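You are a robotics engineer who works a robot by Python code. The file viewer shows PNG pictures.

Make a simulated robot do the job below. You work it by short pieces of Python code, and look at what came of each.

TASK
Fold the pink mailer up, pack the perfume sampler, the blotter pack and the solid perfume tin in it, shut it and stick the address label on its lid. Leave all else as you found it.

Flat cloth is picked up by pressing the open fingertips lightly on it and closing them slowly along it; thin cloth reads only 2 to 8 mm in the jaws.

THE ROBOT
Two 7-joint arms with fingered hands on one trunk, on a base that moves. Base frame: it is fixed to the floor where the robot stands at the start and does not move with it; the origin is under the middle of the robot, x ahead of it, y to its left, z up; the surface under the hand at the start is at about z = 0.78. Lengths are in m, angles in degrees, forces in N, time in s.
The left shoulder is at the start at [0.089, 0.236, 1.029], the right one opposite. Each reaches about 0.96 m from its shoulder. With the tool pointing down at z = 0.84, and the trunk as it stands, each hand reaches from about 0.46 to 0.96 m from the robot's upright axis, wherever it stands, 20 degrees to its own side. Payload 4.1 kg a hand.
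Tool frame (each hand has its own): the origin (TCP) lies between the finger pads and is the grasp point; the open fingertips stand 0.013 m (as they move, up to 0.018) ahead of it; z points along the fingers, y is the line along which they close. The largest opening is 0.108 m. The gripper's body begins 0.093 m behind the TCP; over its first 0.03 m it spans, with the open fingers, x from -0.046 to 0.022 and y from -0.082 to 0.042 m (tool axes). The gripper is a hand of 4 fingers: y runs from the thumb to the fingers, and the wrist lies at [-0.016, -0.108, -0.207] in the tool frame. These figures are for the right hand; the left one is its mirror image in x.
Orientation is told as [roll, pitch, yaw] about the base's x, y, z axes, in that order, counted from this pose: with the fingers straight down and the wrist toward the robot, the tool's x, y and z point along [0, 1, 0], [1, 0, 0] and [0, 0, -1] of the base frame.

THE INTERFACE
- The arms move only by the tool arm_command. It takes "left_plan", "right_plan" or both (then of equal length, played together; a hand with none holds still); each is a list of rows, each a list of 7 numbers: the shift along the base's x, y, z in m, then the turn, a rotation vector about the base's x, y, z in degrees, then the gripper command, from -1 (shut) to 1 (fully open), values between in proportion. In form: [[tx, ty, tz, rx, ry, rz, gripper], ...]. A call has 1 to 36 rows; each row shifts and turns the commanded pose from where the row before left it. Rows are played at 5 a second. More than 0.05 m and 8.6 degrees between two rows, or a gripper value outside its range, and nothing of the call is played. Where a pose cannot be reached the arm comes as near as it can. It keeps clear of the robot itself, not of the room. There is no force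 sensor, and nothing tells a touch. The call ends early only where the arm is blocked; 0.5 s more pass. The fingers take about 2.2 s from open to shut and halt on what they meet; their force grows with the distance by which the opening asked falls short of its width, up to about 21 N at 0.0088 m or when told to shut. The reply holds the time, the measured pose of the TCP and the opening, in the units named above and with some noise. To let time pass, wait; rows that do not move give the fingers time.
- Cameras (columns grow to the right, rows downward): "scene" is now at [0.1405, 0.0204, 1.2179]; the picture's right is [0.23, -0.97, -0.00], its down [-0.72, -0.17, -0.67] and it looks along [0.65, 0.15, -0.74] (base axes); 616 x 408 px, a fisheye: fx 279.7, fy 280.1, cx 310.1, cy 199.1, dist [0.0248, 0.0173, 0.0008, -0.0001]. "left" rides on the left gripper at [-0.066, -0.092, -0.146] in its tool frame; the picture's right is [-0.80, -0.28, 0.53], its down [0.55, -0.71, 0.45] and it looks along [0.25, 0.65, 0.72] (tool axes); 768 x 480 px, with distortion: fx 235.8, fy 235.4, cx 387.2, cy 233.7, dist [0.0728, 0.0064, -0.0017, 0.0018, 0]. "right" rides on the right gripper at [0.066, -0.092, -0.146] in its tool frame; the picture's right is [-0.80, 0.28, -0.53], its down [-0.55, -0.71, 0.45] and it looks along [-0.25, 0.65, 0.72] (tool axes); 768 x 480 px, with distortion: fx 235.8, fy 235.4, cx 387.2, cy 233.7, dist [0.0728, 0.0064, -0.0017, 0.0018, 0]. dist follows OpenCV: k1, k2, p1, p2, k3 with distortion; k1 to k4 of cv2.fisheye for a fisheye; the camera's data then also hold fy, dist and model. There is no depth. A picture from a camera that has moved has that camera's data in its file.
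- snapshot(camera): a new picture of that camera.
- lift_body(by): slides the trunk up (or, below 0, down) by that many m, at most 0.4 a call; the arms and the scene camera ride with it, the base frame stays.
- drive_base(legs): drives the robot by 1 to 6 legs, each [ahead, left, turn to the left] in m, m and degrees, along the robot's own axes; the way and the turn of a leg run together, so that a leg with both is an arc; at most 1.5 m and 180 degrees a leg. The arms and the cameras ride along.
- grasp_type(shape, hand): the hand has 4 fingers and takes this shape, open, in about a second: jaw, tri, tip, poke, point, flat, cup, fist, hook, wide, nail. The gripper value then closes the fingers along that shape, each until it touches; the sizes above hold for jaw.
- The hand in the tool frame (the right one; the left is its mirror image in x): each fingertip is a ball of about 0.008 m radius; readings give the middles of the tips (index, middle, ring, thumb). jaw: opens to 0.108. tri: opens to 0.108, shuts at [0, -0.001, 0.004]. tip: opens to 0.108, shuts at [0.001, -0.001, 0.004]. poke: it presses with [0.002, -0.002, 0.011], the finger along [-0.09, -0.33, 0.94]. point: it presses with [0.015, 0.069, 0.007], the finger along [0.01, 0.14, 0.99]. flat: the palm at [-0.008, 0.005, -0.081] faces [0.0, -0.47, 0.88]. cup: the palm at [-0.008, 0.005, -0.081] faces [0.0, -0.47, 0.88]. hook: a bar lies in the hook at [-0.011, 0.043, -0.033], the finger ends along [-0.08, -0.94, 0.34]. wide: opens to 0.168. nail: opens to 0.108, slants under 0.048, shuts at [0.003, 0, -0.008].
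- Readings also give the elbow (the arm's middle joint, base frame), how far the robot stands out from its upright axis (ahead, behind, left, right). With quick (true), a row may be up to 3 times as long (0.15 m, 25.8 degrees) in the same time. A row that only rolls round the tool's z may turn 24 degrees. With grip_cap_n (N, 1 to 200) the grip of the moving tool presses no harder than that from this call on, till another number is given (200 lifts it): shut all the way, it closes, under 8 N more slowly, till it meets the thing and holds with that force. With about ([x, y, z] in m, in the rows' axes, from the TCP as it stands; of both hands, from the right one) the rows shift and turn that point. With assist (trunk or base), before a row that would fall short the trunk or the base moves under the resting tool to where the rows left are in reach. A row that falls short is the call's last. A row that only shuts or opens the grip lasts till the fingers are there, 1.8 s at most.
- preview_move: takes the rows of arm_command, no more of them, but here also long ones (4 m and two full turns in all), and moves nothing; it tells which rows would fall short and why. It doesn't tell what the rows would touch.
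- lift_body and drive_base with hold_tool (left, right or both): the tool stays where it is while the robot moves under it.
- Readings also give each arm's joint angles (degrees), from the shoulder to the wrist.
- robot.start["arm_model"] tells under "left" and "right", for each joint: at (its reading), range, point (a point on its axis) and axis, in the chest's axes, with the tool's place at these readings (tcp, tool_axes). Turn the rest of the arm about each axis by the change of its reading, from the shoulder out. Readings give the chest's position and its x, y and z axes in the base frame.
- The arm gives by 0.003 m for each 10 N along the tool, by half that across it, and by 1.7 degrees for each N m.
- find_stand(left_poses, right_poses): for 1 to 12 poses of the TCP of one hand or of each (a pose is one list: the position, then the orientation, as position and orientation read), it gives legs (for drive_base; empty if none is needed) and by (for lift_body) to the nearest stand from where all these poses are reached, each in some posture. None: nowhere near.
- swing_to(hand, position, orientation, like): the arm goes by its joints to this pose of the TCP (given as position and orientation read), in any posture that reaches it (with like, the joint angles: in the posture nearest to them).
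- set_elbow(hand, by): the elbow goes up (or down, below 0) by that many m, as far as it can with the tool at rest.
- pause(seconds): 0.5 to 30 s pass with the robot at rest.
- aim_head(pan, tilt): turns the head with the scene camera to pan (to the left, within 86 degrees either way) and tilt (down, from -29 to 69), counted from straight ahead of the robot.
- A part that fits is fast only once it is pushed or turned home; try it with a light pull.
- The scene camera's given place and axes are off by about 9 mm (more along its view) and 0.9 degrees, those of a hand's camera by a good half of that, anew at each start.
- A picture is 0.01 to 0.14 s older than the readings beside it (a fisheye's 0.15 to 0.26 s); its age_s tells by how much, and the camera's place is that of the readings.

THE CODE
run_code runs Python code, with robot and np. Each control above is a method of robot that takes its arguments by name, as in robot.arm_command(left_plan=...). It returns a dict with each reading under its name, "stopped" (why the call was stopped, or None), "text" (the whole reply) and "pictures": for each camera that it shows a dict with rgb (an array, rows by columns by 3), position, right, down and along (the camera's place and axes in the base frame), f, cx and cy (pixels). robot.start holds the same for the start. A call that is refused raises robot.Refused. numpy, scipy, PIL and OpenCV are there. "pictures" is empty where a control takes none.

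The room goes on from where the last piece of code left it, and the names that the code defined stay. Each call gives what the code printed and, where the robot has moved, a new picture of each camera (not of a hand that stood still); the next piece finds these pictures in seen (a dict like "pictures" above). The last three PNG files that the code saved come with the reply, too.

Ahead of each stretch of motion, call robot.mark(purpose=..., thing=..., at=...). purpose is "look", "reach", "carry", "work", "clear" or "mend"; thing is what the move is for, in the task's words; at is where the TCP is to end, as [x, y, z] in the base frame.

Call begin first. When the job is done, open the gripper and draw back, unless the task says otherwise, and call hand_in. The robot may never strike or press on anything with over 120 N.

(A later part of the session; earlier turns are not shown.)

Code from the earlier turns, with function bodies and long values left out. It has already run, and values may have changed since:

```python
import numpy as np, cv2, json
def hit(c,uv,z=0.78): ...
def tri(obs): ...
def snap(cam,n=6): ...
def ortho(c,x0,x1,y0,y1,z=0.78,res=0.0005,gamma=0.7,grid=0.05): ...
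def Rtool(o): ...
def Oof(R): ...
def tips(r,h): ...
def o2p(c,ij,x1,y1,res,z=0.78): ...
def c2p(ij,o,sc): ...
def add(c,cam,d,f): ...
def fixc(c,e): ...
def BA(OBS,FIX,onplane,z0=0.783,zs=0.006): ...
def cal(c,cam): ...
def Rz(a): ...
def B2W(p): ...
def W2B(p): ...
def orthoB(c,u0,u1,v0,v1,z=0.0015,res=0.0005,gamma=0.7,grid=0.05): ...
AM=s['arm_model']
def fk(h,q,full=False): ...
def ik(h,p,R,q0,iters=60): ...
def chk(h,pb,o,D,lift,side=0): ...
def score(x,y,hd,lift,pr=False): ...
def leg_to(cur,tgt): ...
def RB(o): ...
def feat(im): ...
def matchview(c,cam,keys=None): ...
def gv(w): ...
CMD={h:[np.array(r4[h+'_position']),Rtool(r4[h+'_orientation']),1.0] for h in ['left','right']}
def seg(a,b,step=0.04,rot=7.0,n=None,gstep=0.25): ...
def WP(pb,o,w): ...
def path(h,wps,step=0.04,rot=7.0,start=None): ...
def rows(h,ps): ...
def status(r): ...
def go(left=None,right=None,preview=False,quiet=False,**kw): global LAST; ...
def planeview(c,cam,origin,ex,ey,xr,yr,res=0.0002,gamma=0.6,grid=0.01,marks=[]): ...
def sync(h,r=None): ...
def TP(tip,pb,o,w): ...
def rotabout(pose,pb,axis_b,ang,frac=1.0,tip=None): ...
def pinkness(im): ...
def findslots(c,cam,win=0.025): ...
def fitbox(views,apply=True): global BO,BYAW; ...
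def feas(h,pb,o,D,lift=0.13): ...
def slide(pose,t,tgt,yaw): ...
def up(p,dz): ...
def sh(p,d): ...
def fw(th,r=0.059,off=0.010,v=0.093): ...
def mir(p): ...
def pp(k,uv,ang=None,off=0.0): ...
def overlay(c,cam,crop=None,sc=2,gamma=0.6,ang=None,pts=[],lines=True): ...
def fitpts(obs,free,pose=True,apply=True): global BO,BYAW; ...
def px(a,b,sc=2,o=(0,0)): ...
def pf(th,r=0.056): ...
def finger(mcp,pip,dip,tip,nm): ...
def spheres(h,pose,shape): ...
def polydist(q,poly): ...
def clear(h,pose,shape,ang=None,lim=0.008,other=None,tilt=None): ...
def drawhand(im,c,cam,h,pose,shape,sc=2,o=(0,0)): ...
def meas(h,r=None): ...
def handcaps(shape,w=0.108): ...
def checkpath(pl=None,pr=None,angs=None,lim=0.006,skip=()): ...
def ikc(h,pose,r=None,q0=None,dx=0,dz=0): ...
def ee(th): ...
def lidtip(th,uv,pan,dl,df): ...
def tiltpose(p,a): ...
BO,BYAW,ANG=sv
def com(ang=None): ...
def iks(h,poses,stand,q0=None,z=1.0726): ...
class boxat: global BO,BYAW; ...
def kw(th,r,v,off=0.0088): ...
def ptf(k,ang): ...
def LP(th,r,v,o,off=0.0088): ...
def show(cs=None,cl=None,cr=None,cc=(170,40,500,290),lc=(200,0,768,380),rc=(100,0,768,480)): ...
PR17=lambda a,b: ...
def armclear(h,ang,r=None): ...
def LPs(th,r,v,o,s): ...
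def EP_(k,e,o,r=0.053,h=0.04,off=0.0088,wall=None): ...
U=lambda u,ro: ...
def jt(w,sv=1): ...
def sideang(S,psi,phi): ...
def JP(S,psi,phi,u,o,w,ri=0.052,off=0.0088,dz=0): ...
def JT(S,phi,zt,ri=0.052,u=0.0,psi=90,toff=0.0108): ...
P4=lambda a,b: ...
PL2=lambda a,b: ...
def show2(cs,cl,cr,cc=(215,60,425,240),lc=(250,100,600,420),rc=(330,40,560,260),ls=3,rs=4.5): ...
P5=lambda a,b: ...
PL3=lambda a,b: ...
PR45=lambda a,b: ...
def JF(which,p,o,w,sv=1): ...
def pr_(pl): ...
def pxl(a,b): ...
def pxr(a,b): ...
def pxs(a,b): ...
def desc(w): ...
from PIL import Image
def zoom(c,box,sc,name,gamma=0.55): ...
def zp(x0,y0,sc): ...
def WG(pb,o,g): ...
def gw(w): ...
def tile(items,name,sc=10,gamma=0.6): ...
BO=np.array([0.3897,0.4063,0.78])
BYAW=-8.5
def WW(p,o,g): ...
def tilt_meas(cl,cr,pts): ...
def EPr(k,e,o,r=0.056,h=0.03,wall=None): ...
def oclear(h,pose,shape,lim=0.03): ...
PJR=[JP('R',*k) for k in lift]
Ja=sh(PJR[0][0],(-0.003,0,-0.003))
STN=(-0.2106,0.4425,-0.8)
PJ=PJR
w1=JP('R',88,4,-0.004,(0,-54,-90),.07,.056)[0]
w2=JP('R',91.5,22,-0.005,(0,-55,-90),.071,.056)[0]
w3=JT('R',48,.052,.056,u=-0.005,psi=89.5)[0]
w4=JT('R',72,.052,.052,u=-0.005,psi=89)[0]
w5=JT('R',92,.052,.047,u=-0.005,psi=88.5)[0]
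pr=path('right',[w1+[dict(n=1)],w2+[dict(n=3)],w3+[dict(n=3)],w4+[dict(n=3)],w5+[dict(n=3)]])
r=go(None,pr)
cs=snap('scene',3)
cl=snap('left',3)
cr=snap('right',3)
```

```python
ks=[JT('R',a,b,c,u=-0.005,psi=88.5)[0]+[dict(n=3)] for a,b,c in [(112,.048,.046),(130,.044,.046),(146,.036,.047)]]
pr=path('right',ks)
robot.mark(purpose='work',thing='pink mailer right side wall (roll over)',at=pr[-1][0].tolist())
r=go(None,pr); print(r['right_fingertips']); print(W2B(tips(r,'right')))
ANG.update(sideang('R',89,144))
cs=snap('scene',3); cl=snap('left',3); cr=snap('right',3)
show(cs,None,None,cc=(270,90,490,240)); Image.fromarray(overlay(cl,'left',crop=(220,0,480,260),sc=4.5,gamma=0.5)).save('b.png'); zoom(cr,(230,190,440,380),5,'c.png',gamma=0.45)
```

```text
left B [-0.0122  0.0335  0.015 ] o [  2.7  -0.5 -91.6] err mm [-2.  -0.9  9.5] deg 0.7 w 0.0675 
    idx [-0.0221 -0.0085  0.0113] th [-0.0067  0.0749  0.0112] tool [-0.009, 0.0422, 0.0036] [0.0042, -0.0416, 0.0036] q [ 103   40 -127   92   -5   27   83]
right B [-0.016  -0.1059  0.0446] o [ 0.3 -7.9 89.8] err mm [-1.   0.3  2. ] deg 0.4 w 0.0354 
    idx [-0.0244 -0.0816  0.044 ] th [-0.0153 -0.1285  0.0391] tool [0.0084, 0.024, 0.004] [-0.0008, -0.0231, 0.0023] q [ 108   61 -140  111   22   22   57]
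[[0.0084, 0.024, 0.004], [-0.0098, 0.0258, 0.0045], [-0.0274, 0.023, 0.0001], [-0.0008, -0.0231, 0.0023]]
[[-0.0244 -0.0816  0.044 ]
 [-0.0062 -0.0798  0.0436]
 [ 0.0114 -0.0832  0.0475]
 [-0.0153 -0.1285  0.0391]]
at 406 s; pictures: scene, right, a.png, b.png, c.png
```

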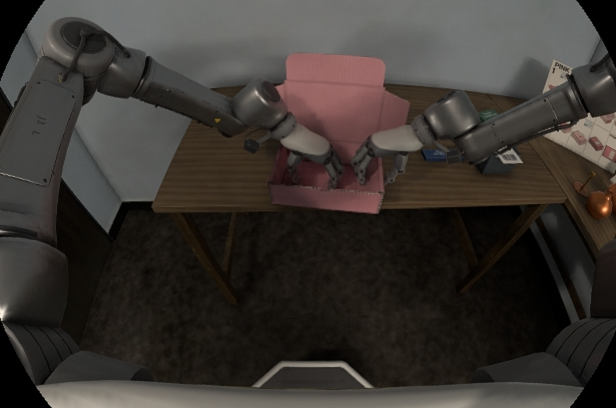

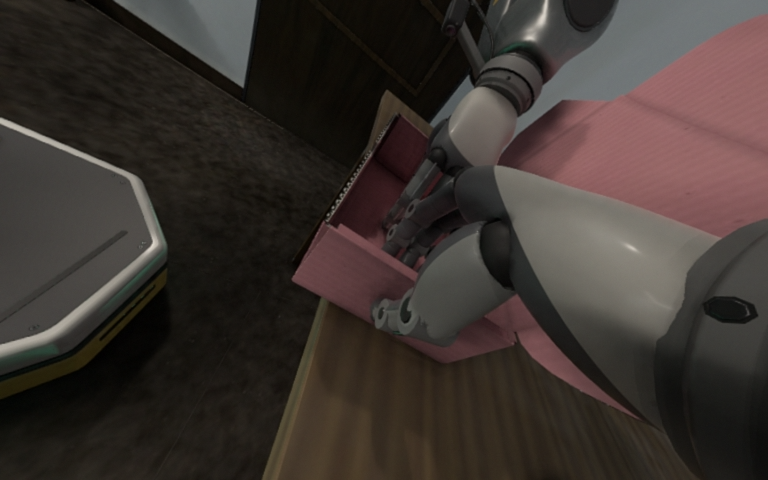

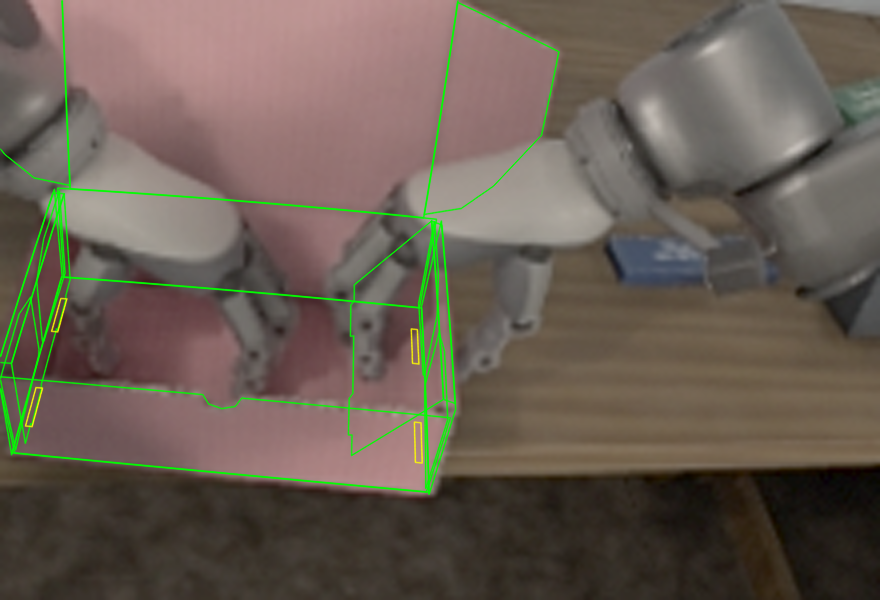

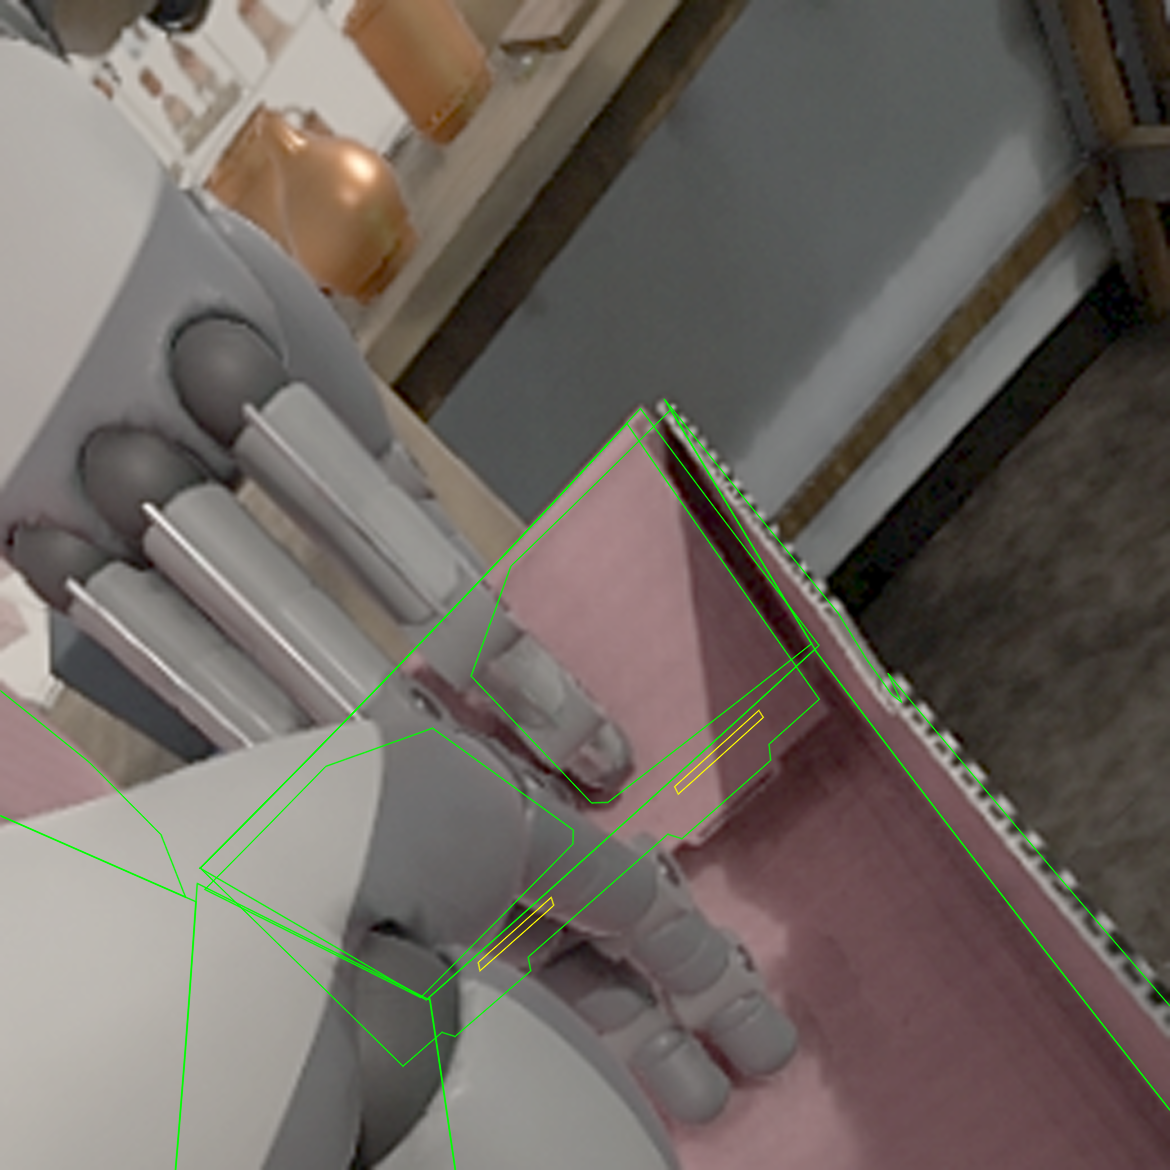

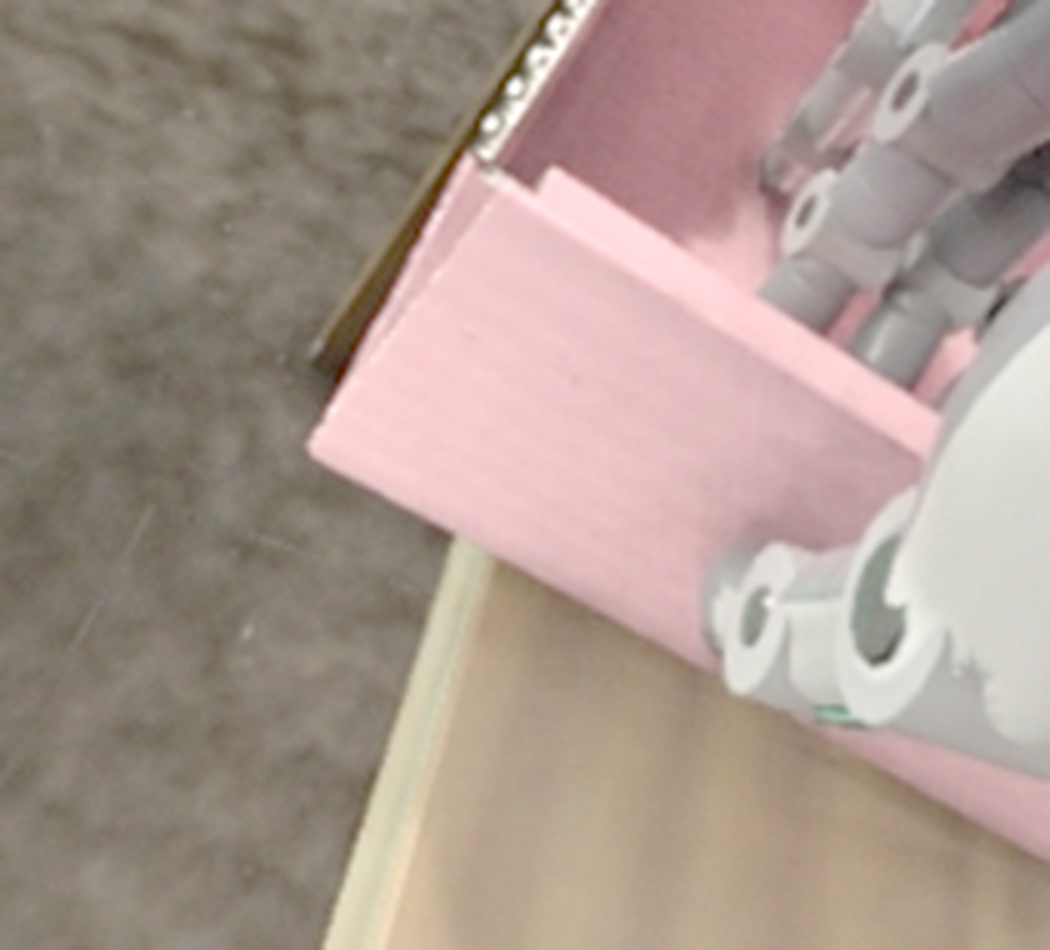

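```python
def inB(p): return (W2B(p[0]),Rz(-BYAW)@p[1],p[2])
def atB(pb,BO_,yaw): return [BO_+Rz(yaw)@pb[0],Rz(yaw)@pb[1],pb[2]]
Lb=inB(CMD['left']); Rb_=inB(CMD['right'])
BO1=np.array([0.420,0.400,0.78]); Y1=0.0
pl=[];pr=[]
Lb2=(Lb[0]+[0,0,0.004],Lb[1],Lb[2])
pl.append(atB(Lb2,BO,BYAW)); pr.append(CMD['right'])
for t in [0.1,0.25,0.45,0.65,0.82,0.94,1.0]:
    b=BO+(BO1-BO)*t; y=BYAW+(Y1-BYAW)*t
    pl.append(atB(Lb2,b,y)); pr.append(atB(Rb_,b,y))
BOs,BYs=BO.copy(),BYAW
BO,BYAW=BO1.copy(),Y1
k160=JT('R',160,.028,.048,u=-0.005,psi=88.5)[0]; k170=JT('R',170,.022,.049,u=-0.005,psi=88.5)[0]
wc=WP((-0.015,-0.1165,0.0175),(0,-3,90),0.0)
print(desc(k160),desc(k170))
BO,BYAW=BOs,BYs
go(pl,pr+path('right',[k160+[dict(n=2)],k170+[dict(n=2)],wc+[dict(n=3)]],start=pr[-1]),preview=True)
print(iks('right',[pr[-1],k160,k170,wc],STN),iks('left',[pl[-1]],STN))
print(np.array(AM['right']['range']).round())
print(oclear('right',wc,'jaw'),oclear('right',pr[-1],'jaw'))
```

```text
(array([-0.015 , -0.1103,  0.034 ]), array([ 0. , -7.7, 90. ]), 0.0275) (array([-0.015 , -0.1141,  0.0283]), array([  0. , -10.2,  90. ]), 0.0202)
15 rows; every row is in reach
left fingertips at the last pose, as now bent (base frame): [[0.399, 0.393, 0.786], [0.417, 0.393, 0.787], [0.436, 0.391, 0.791], [0.414, 0.477, 0.788]]
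right fingertips at the last pose, as now bent (base frame): [[0.395, 0.307, 0.795], [0.414, 0.308, 0.795], [0.431, 0.306, 0.799], [0.405, 0.26, 0.795]]
[(array([  89,   59, -113,   87,  -16,   41,   85]), np.float64(0.0), 33, array([ 0.18, -0.03,  1.15])), (array([ 80,  60, -99,  84, -30,  46,  94]), np.float64(0.0), 48, array([ 0.17, -0.04,  1.11])), (array([ 73,  60, -90,  83, -34,  49,  95]), np.float64(0.0), 57, array([ 0.16, -0.05,  1.08])), (array([ 75,  58, -89,  82, -44,  50, 104]), np.float64(0.0), 57, array([ 0.17, -0.04,  1.08]))] [(array([  95,   41, -117,   84,  -24,   29,  103]), np.float64(0.0), 30, array([0.25, 0.79, 1.15]))]
[[ -66.  170.]
 [ -23.  147.]
 [-147.  147.]
 [   2.  144.]
 [-164.  164.]
 [-115.  115.]
 [-172.  172.]]
{} {}
at 406 s; pictures: scene
```

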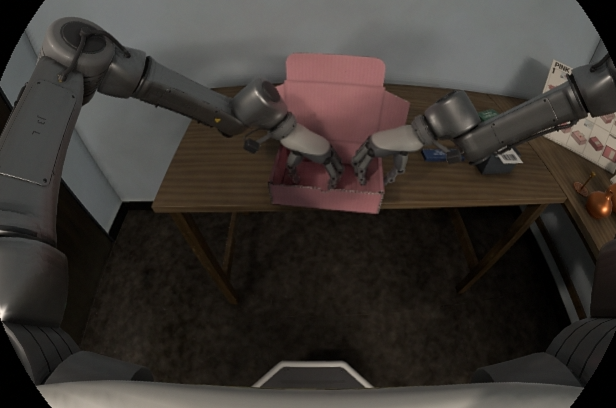

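```python
robot.mark(purpose='carry',thing='pink mailer (slide fully onto the table)',at=pr[-1][0].tolist())
r=go(pl,pr,quiet=True)
BO,BYAW=BO1.copy(),Y1
status(r)
cs=snap('scene',3); cl=snap('left',3); cr=snap('right',3)
show(cs,cl,cr,cc=(220,40,550,290),rc=(100,0,668,480))
```

```text
left B [-0.0119  0.0342  0.0158] o [  2.8  -0.4 -91.6] err mm [-1.7 -0.2  6.3] deg 0.6 w 0.0682 
    idx [-0.0216 -0.0085  0.0119] th [-0.0064  0.0756  0.0121] tool [-0.0087, 0.0429, 0.0038] [0.0042, -0.0416, 0.0036] q [ 103   40 -128   90   -2   24   87]
right B [-0.0161 -0.1066  0.042 ] o [ 0.2 -7.9 90.1] err mm [-1.1 -0.4 -0.6] deg 0.3 w 0.0353 
    idx [-0.0261 -0.081   0.0407] th [-0.0138 -0.1323  0.0361] tool [0.0099, 0.0252, 0.0048] [-0.0023, -0.0263, 0.0023] q [ 102   56 -133   92    8   38   67]
at 408 s; pictures: scene, right, left, a.png, b.png, c.png
```

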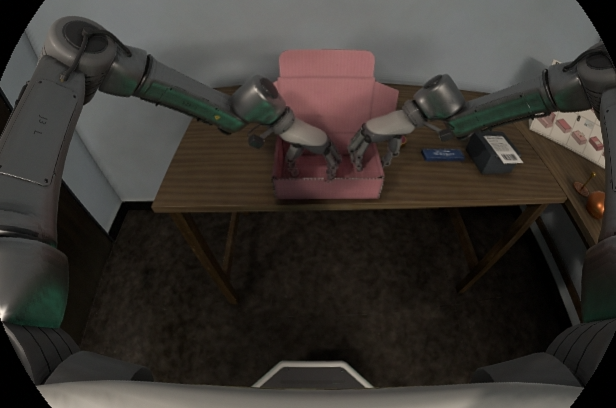

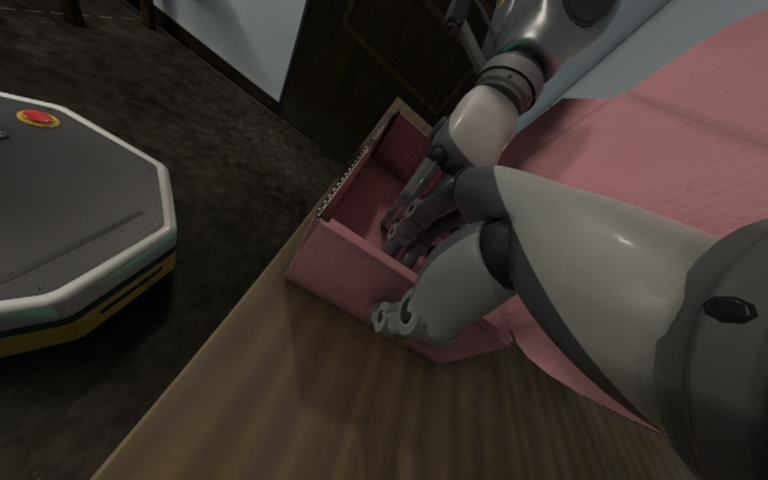

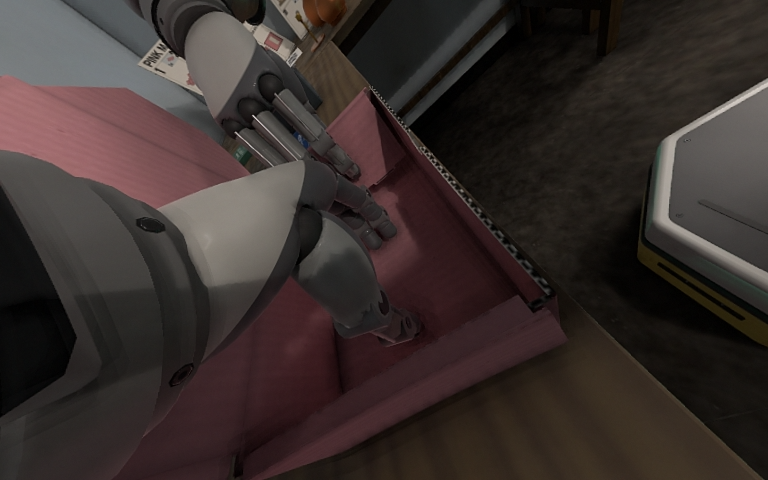

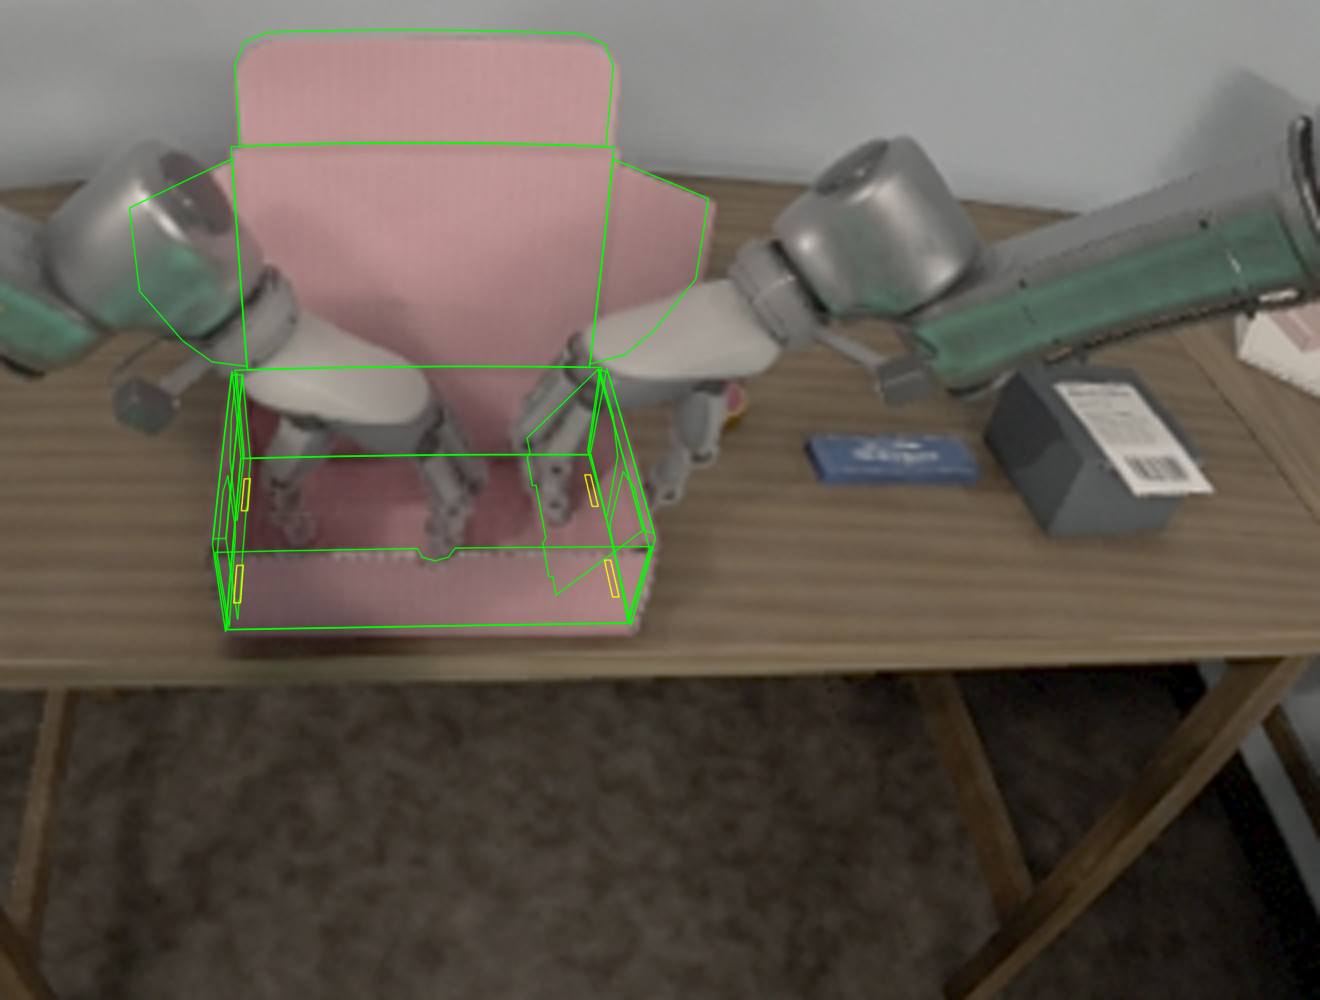

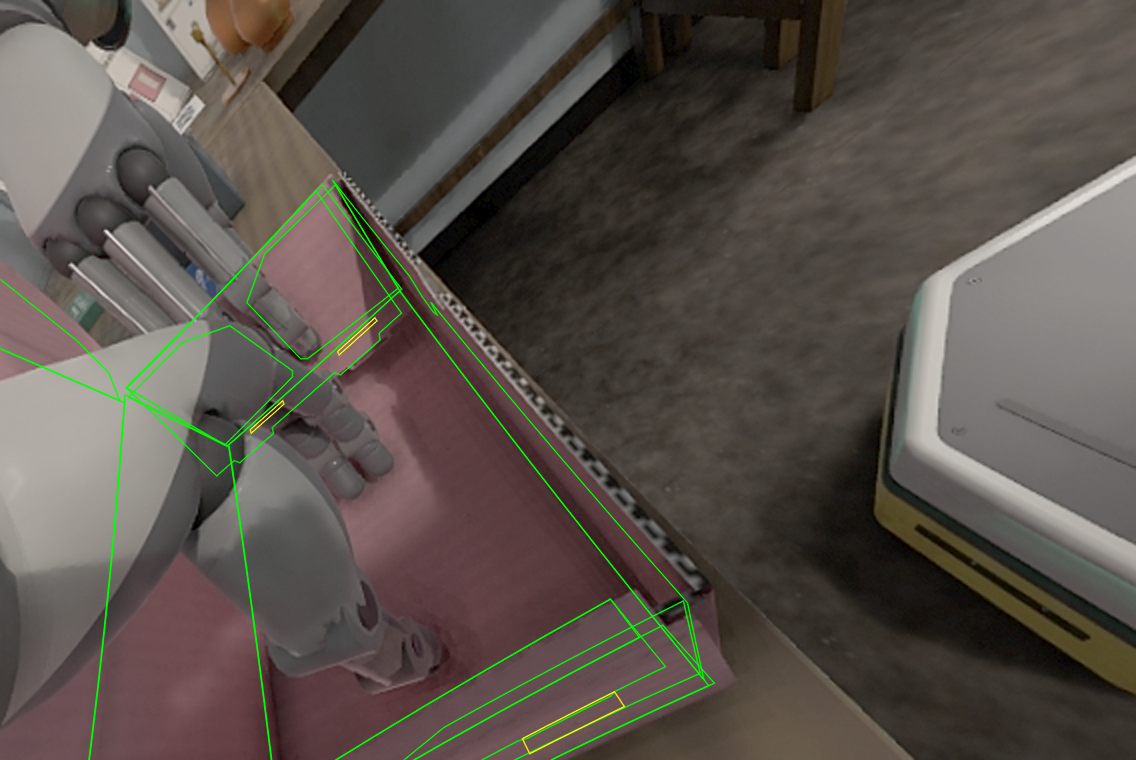

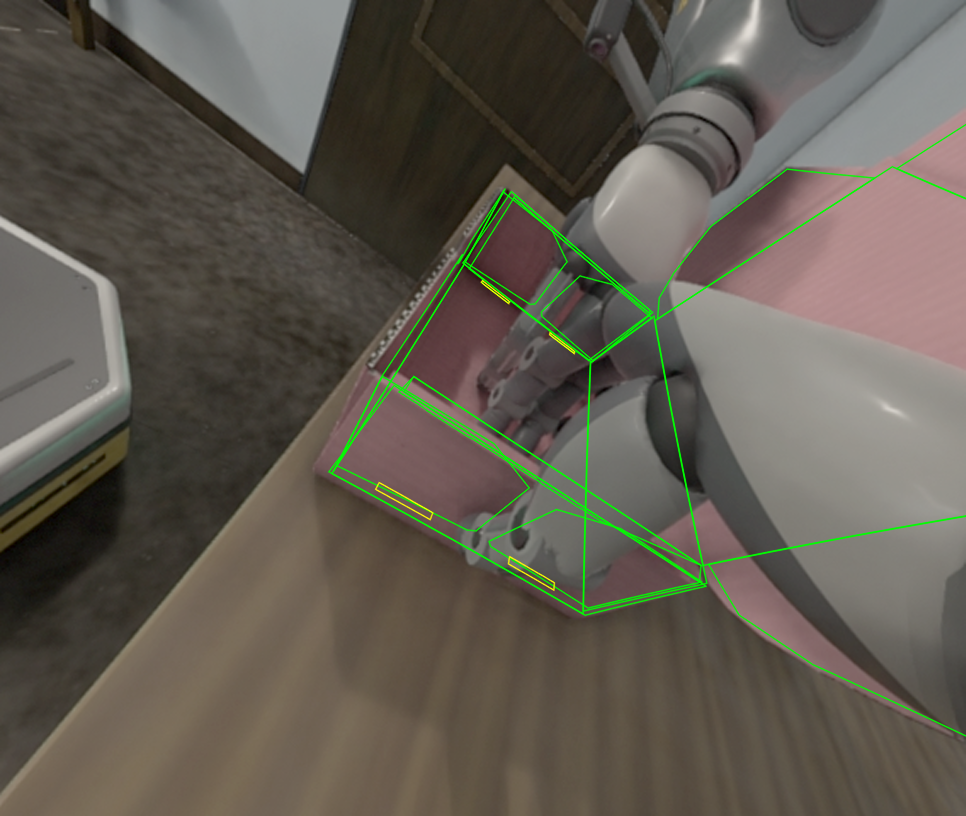

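```python
zoom(cr,(260,180,480,390),5,'a.png',gamma=0.45)
zoom(cl,(330,70,590,360),3.8,'b.png',gamma=0.45)
zoom(cs,(260,40,410,210),6.5,'c.png',gamma=0.6)
```

```text
at 408 s; pictures: a.png, b.png, c.png
```

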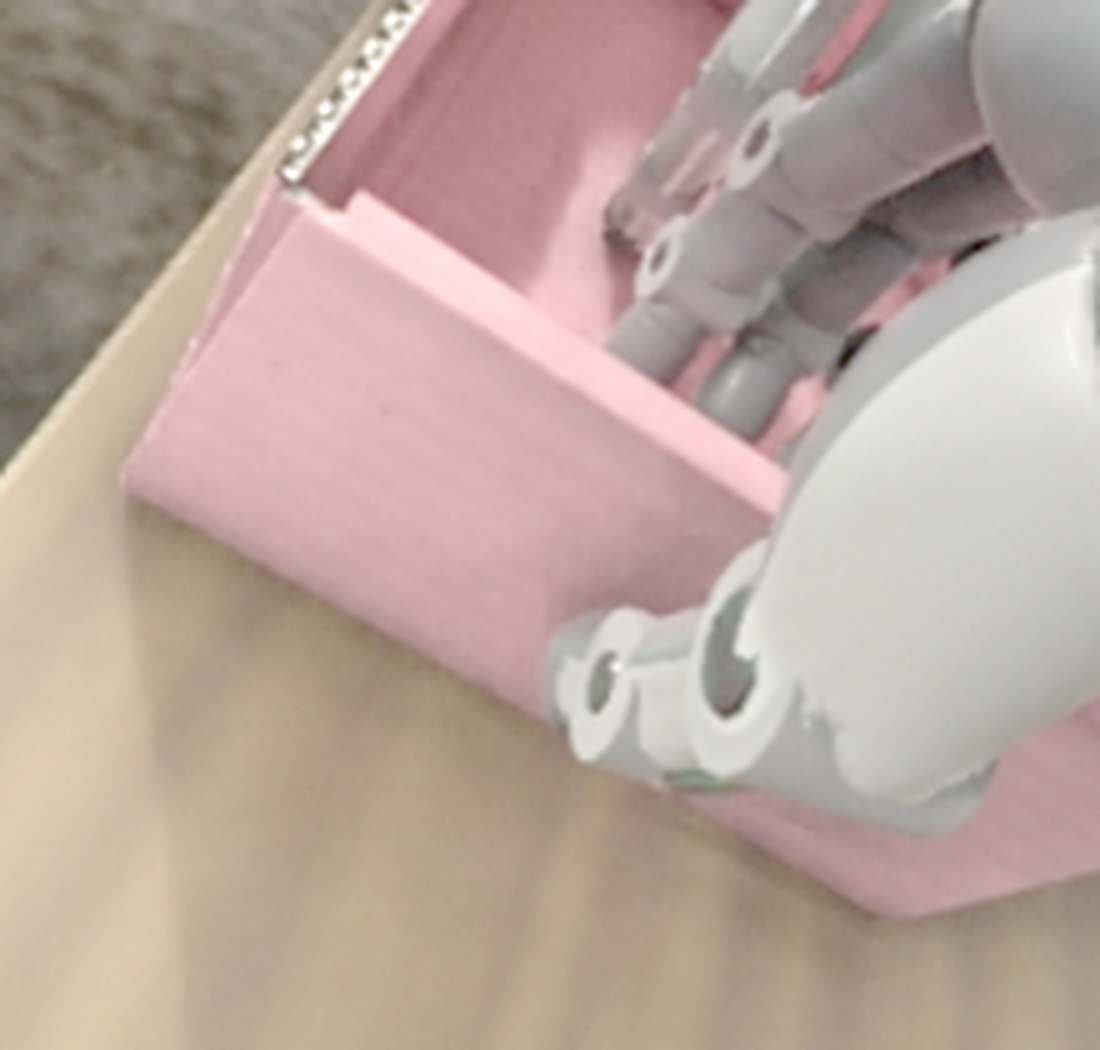

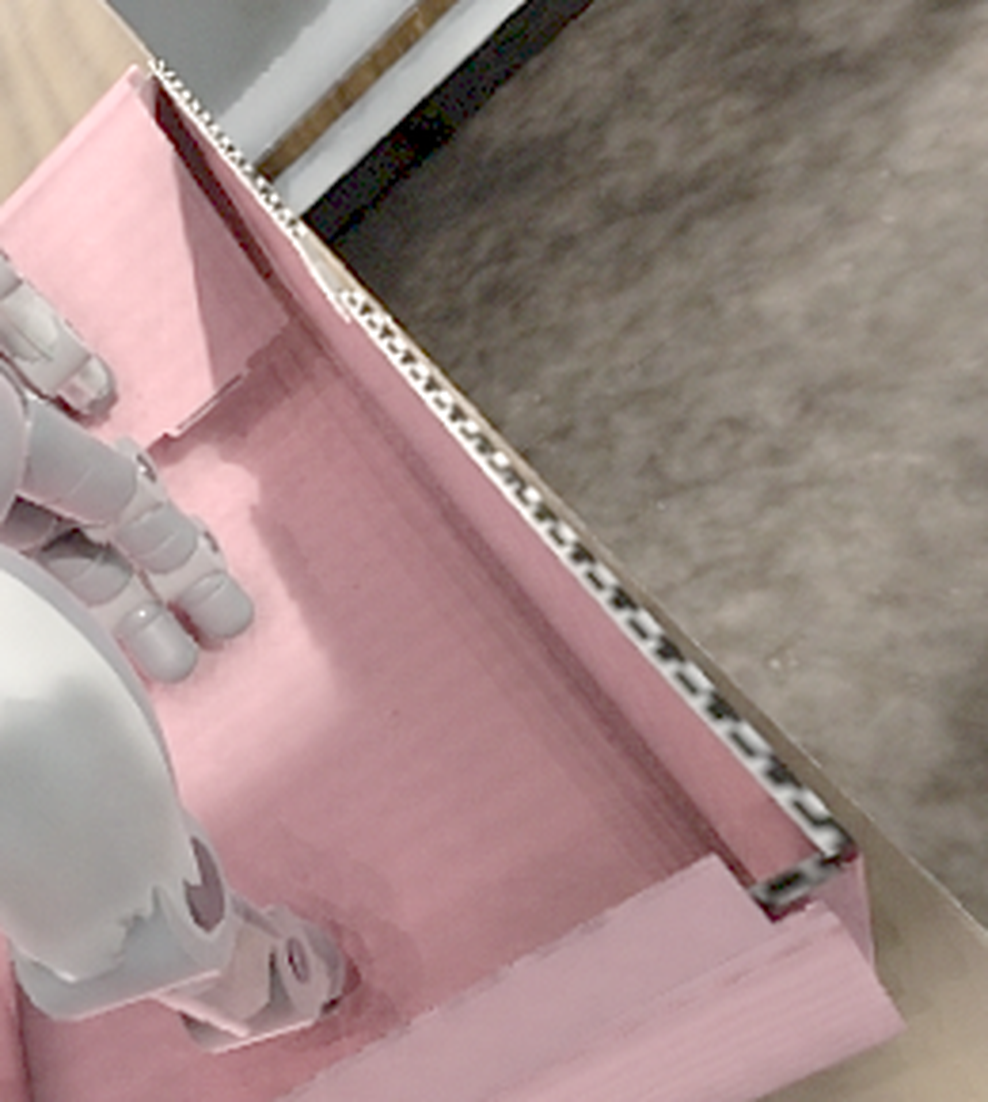

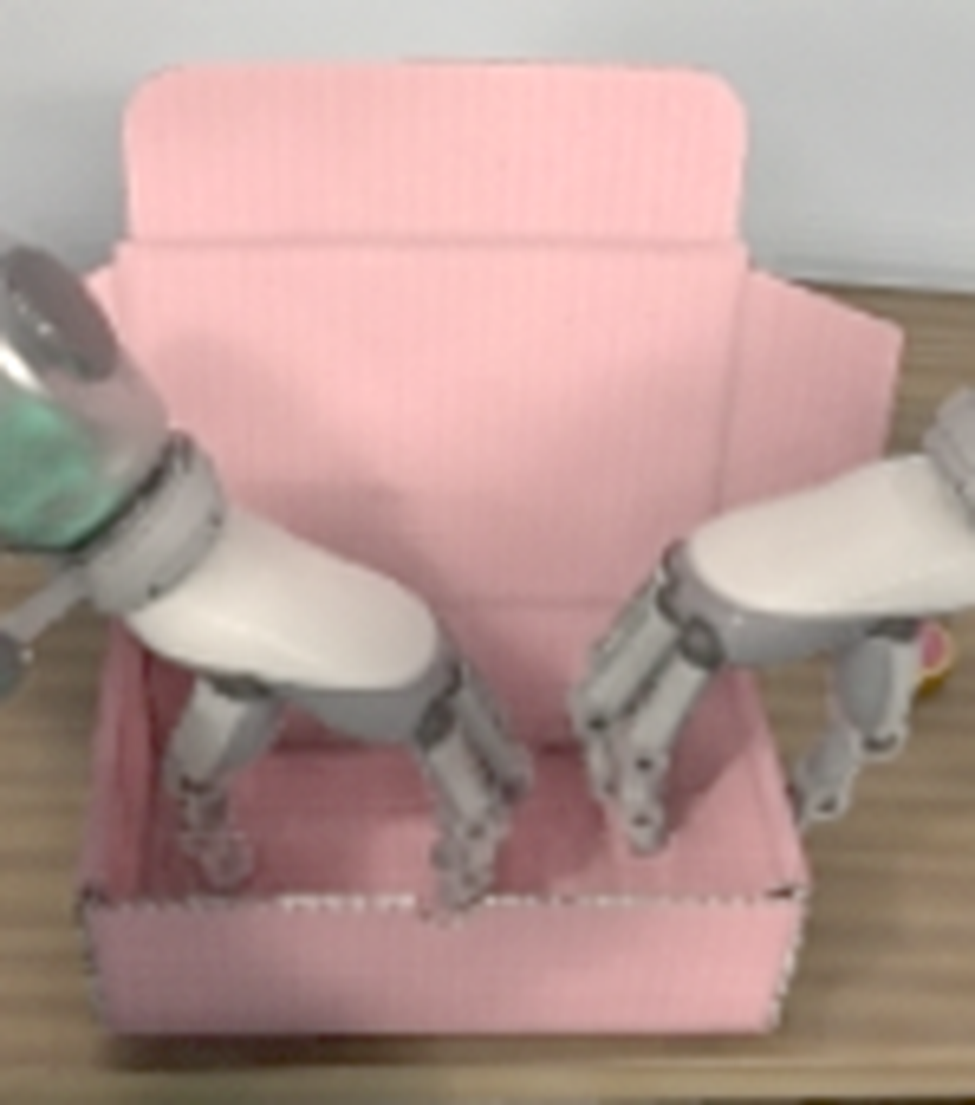

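```python
A=zp(260,180,5); B=zp(330,70,3.8); C=zp(260,40,6.5)
obs=[(cr,'right','oR',(-0.078,-0.1195),A(124,476)),(cr,'right','oR',(-0.078,-0.1915),A(299,205)),(cr,'right','F',(-0.1475,-0.118),A(285,174)),(cr,'right','oR',(0.078,-0.1195),A(895,915)),(cr,'right','sR',(-0.074,-0.1985),A(360,194)),
(cl,'left','F',(-0.1475,-0.118),B(158,63)),(cl,'left','F',(-0.1475,0.118),B(845,850)),(cl,'left','iR',(-0.071,-0.2675),B(292,322)),(cl,'left','iR',(-0.026,-0.2705),B(176,436)),
(cs,'scene','F',(-0.0765,0.118),C(108,1032)),(cs,'scene','F',(-0.0765,-0.118),C(772,1028)),(cs,'scene','F',(-0.1475,-0.118),C(803,900)),(cs,'scene','F',(-0.1475,0.118),C(84,906)),(cs,'scene','lid',(0.2965,0.11),C(118,244)),(cs,'scene','lid',(0.2965,-0.11),C(747,241)),(cs,'scene','fR',(0.267,-0.1715),C(903,330)),(cs,'scene','K',(0.1475,0),C(440,602))]
fitpts(obs,['F','K','lid','oR','sR','iR']); print(BO,BYAW); status(r)
```

```text
shift mm [-5.3 -1.6] turn -0.6 {'F': np.float64(85.3), 'K': np.float64(86.3), 'lid': np.float64(-3.2), 'oR': np.float64(89.0), 'sR': np.float64(98.1), 'iR': np.float64(47.6)} res [ 0.1 -1.1  1.5  0.2 -1.   0.6 -0.3 -1.5 -0.6  0.1 -1.2 -1.6 -0.3  0.1 -0.1 -0.6 -0.1 -0.2  0.7 -0.1 -1.  -0.4  0.2 -0.   1.  -0.3  0.7 -0.4  0.1  0.7 -0.2
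  0.1 -1.7  0.1]
[0.4147 0.3984 0.78  ] -0.5873198983528842
left B [-0.0069  0.0358  0.0158] o [  2.8  -0.4 -91. ] err mm [-1.7 -0.2  6.3] deg 0.6 w 0.0682 
    idx [-0.0162 -0.007   0.0119] th [-0.0018  0.0773  0.0121] tool [-0.0087, 0.0429, 0.0038] [0.0042, -0.0416, 0.0036] q [ 103   40 -128   90   -2   24   87]
right B [-0.0097 -0.1051  0.042 ] o [ 0.2 -7.9 90.7] err mm [-1.1 -0.4 -0.6] deg 0.3 w 0.0353 
    idx [-0.0199 -0.0796  0.0407] th [-0.0071 -0.1308  0.0361] tool [0.0099, 0.0252, 0.0048] [-0.0023, -0.0263, 0.0023] q [ 102   56 -133   92    8   38   67]
at 408 s; pictures: none, as the robot has not moved
```

```python
k160=JT('R',160,.028,.048,u=-0.002,psi=89)[0]; k170=JT('R',170,.022,.049,u=-0.002,psi=89.5)[0]
print(desc(CMD['right']),desc(k160),desc(k170))
pr=path('right',[k160+[dict(n=3)],k170+[dict(n=3)],k170+[dict(n=2)]])
robot.mark(purpose='work',thing='pink mailer right side wall (roll over)',at=pr[-1][0].tolist())
r=go(None,pr); print(r['right_fingertips']); print(W2B(tips(r,'right')))
ANG.update(oR=89.5,sR=90,iR=78)
cs=snap('scene',3); cl=snap('left',6); cr=snap('right',4)
zoom(cr,(260,180,480,390),5,'a.png',gamma=0.45)
zoom(cl,(320,70,440,210),8,'b.png',gamma=0.45)
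Image.fromarray(overlay(cl,'left',crop=(320,70,440,210),sc=8,gamma=0.5)).save('c.png')
```

```text
(array([-0.0086, -0.1047,  0.0426]), array([ 0. , -7.6, 90. ]), np.float64(0.0362)) (array([-0.012, -0.11 ,  0.034]), array([ 0. , -7.2, 89.4]), 0.0275) (array([-0.012 , -0.1136,  0.0282]), array([ 0. , -9.3, 89.4]), 0.0202)
left B [-0.0068  0.0361  0.0158] o [  2.7  -0.3 -90.7] err mm [-1.6  0.1  6.3] deg 0.4 w 0.0683 
    idx [-0.0161 -0.008   0.0121] th [-0.002   0.0776  0.0122] tool [-0.0089, 0.0442, 0.0035] [0.0042, -0.0416, 0.0036] q [ 103   40 -128   90   -2   24   87]
right B [-0.0122 -0.1149  0.0316] o [-0.3 -9.3 89.9] err mm [-0.2 -1.3  3.4] deg 0.3 w 0.0246 
    idx [-0.0197 -0.0956  0.0314] th [-0.0123 -0.1297  0.0273] tool [0.0076, 0.019, 0.0033] [0.0001, -0.0153, 0.0019] q [  97   59 -128   92    4   38   69]
[[0.0076, 0.019, 0.0033], [-0.0097, 0.0194, 0.0029], [-0.0265, 0.0189, -0.0008], [0.0001, -0.0153, 0.0019]]
[[-0.0197 -0.0956  0.0314]
 [-0.0024 -0.0953  0.0319]
 [ 0.0143 -0.0964  0.0356]
 [-0.0123 -0.1297  0.0273]]
at 410 s; pictures: scene, right, a.png, b.png, c.png
```

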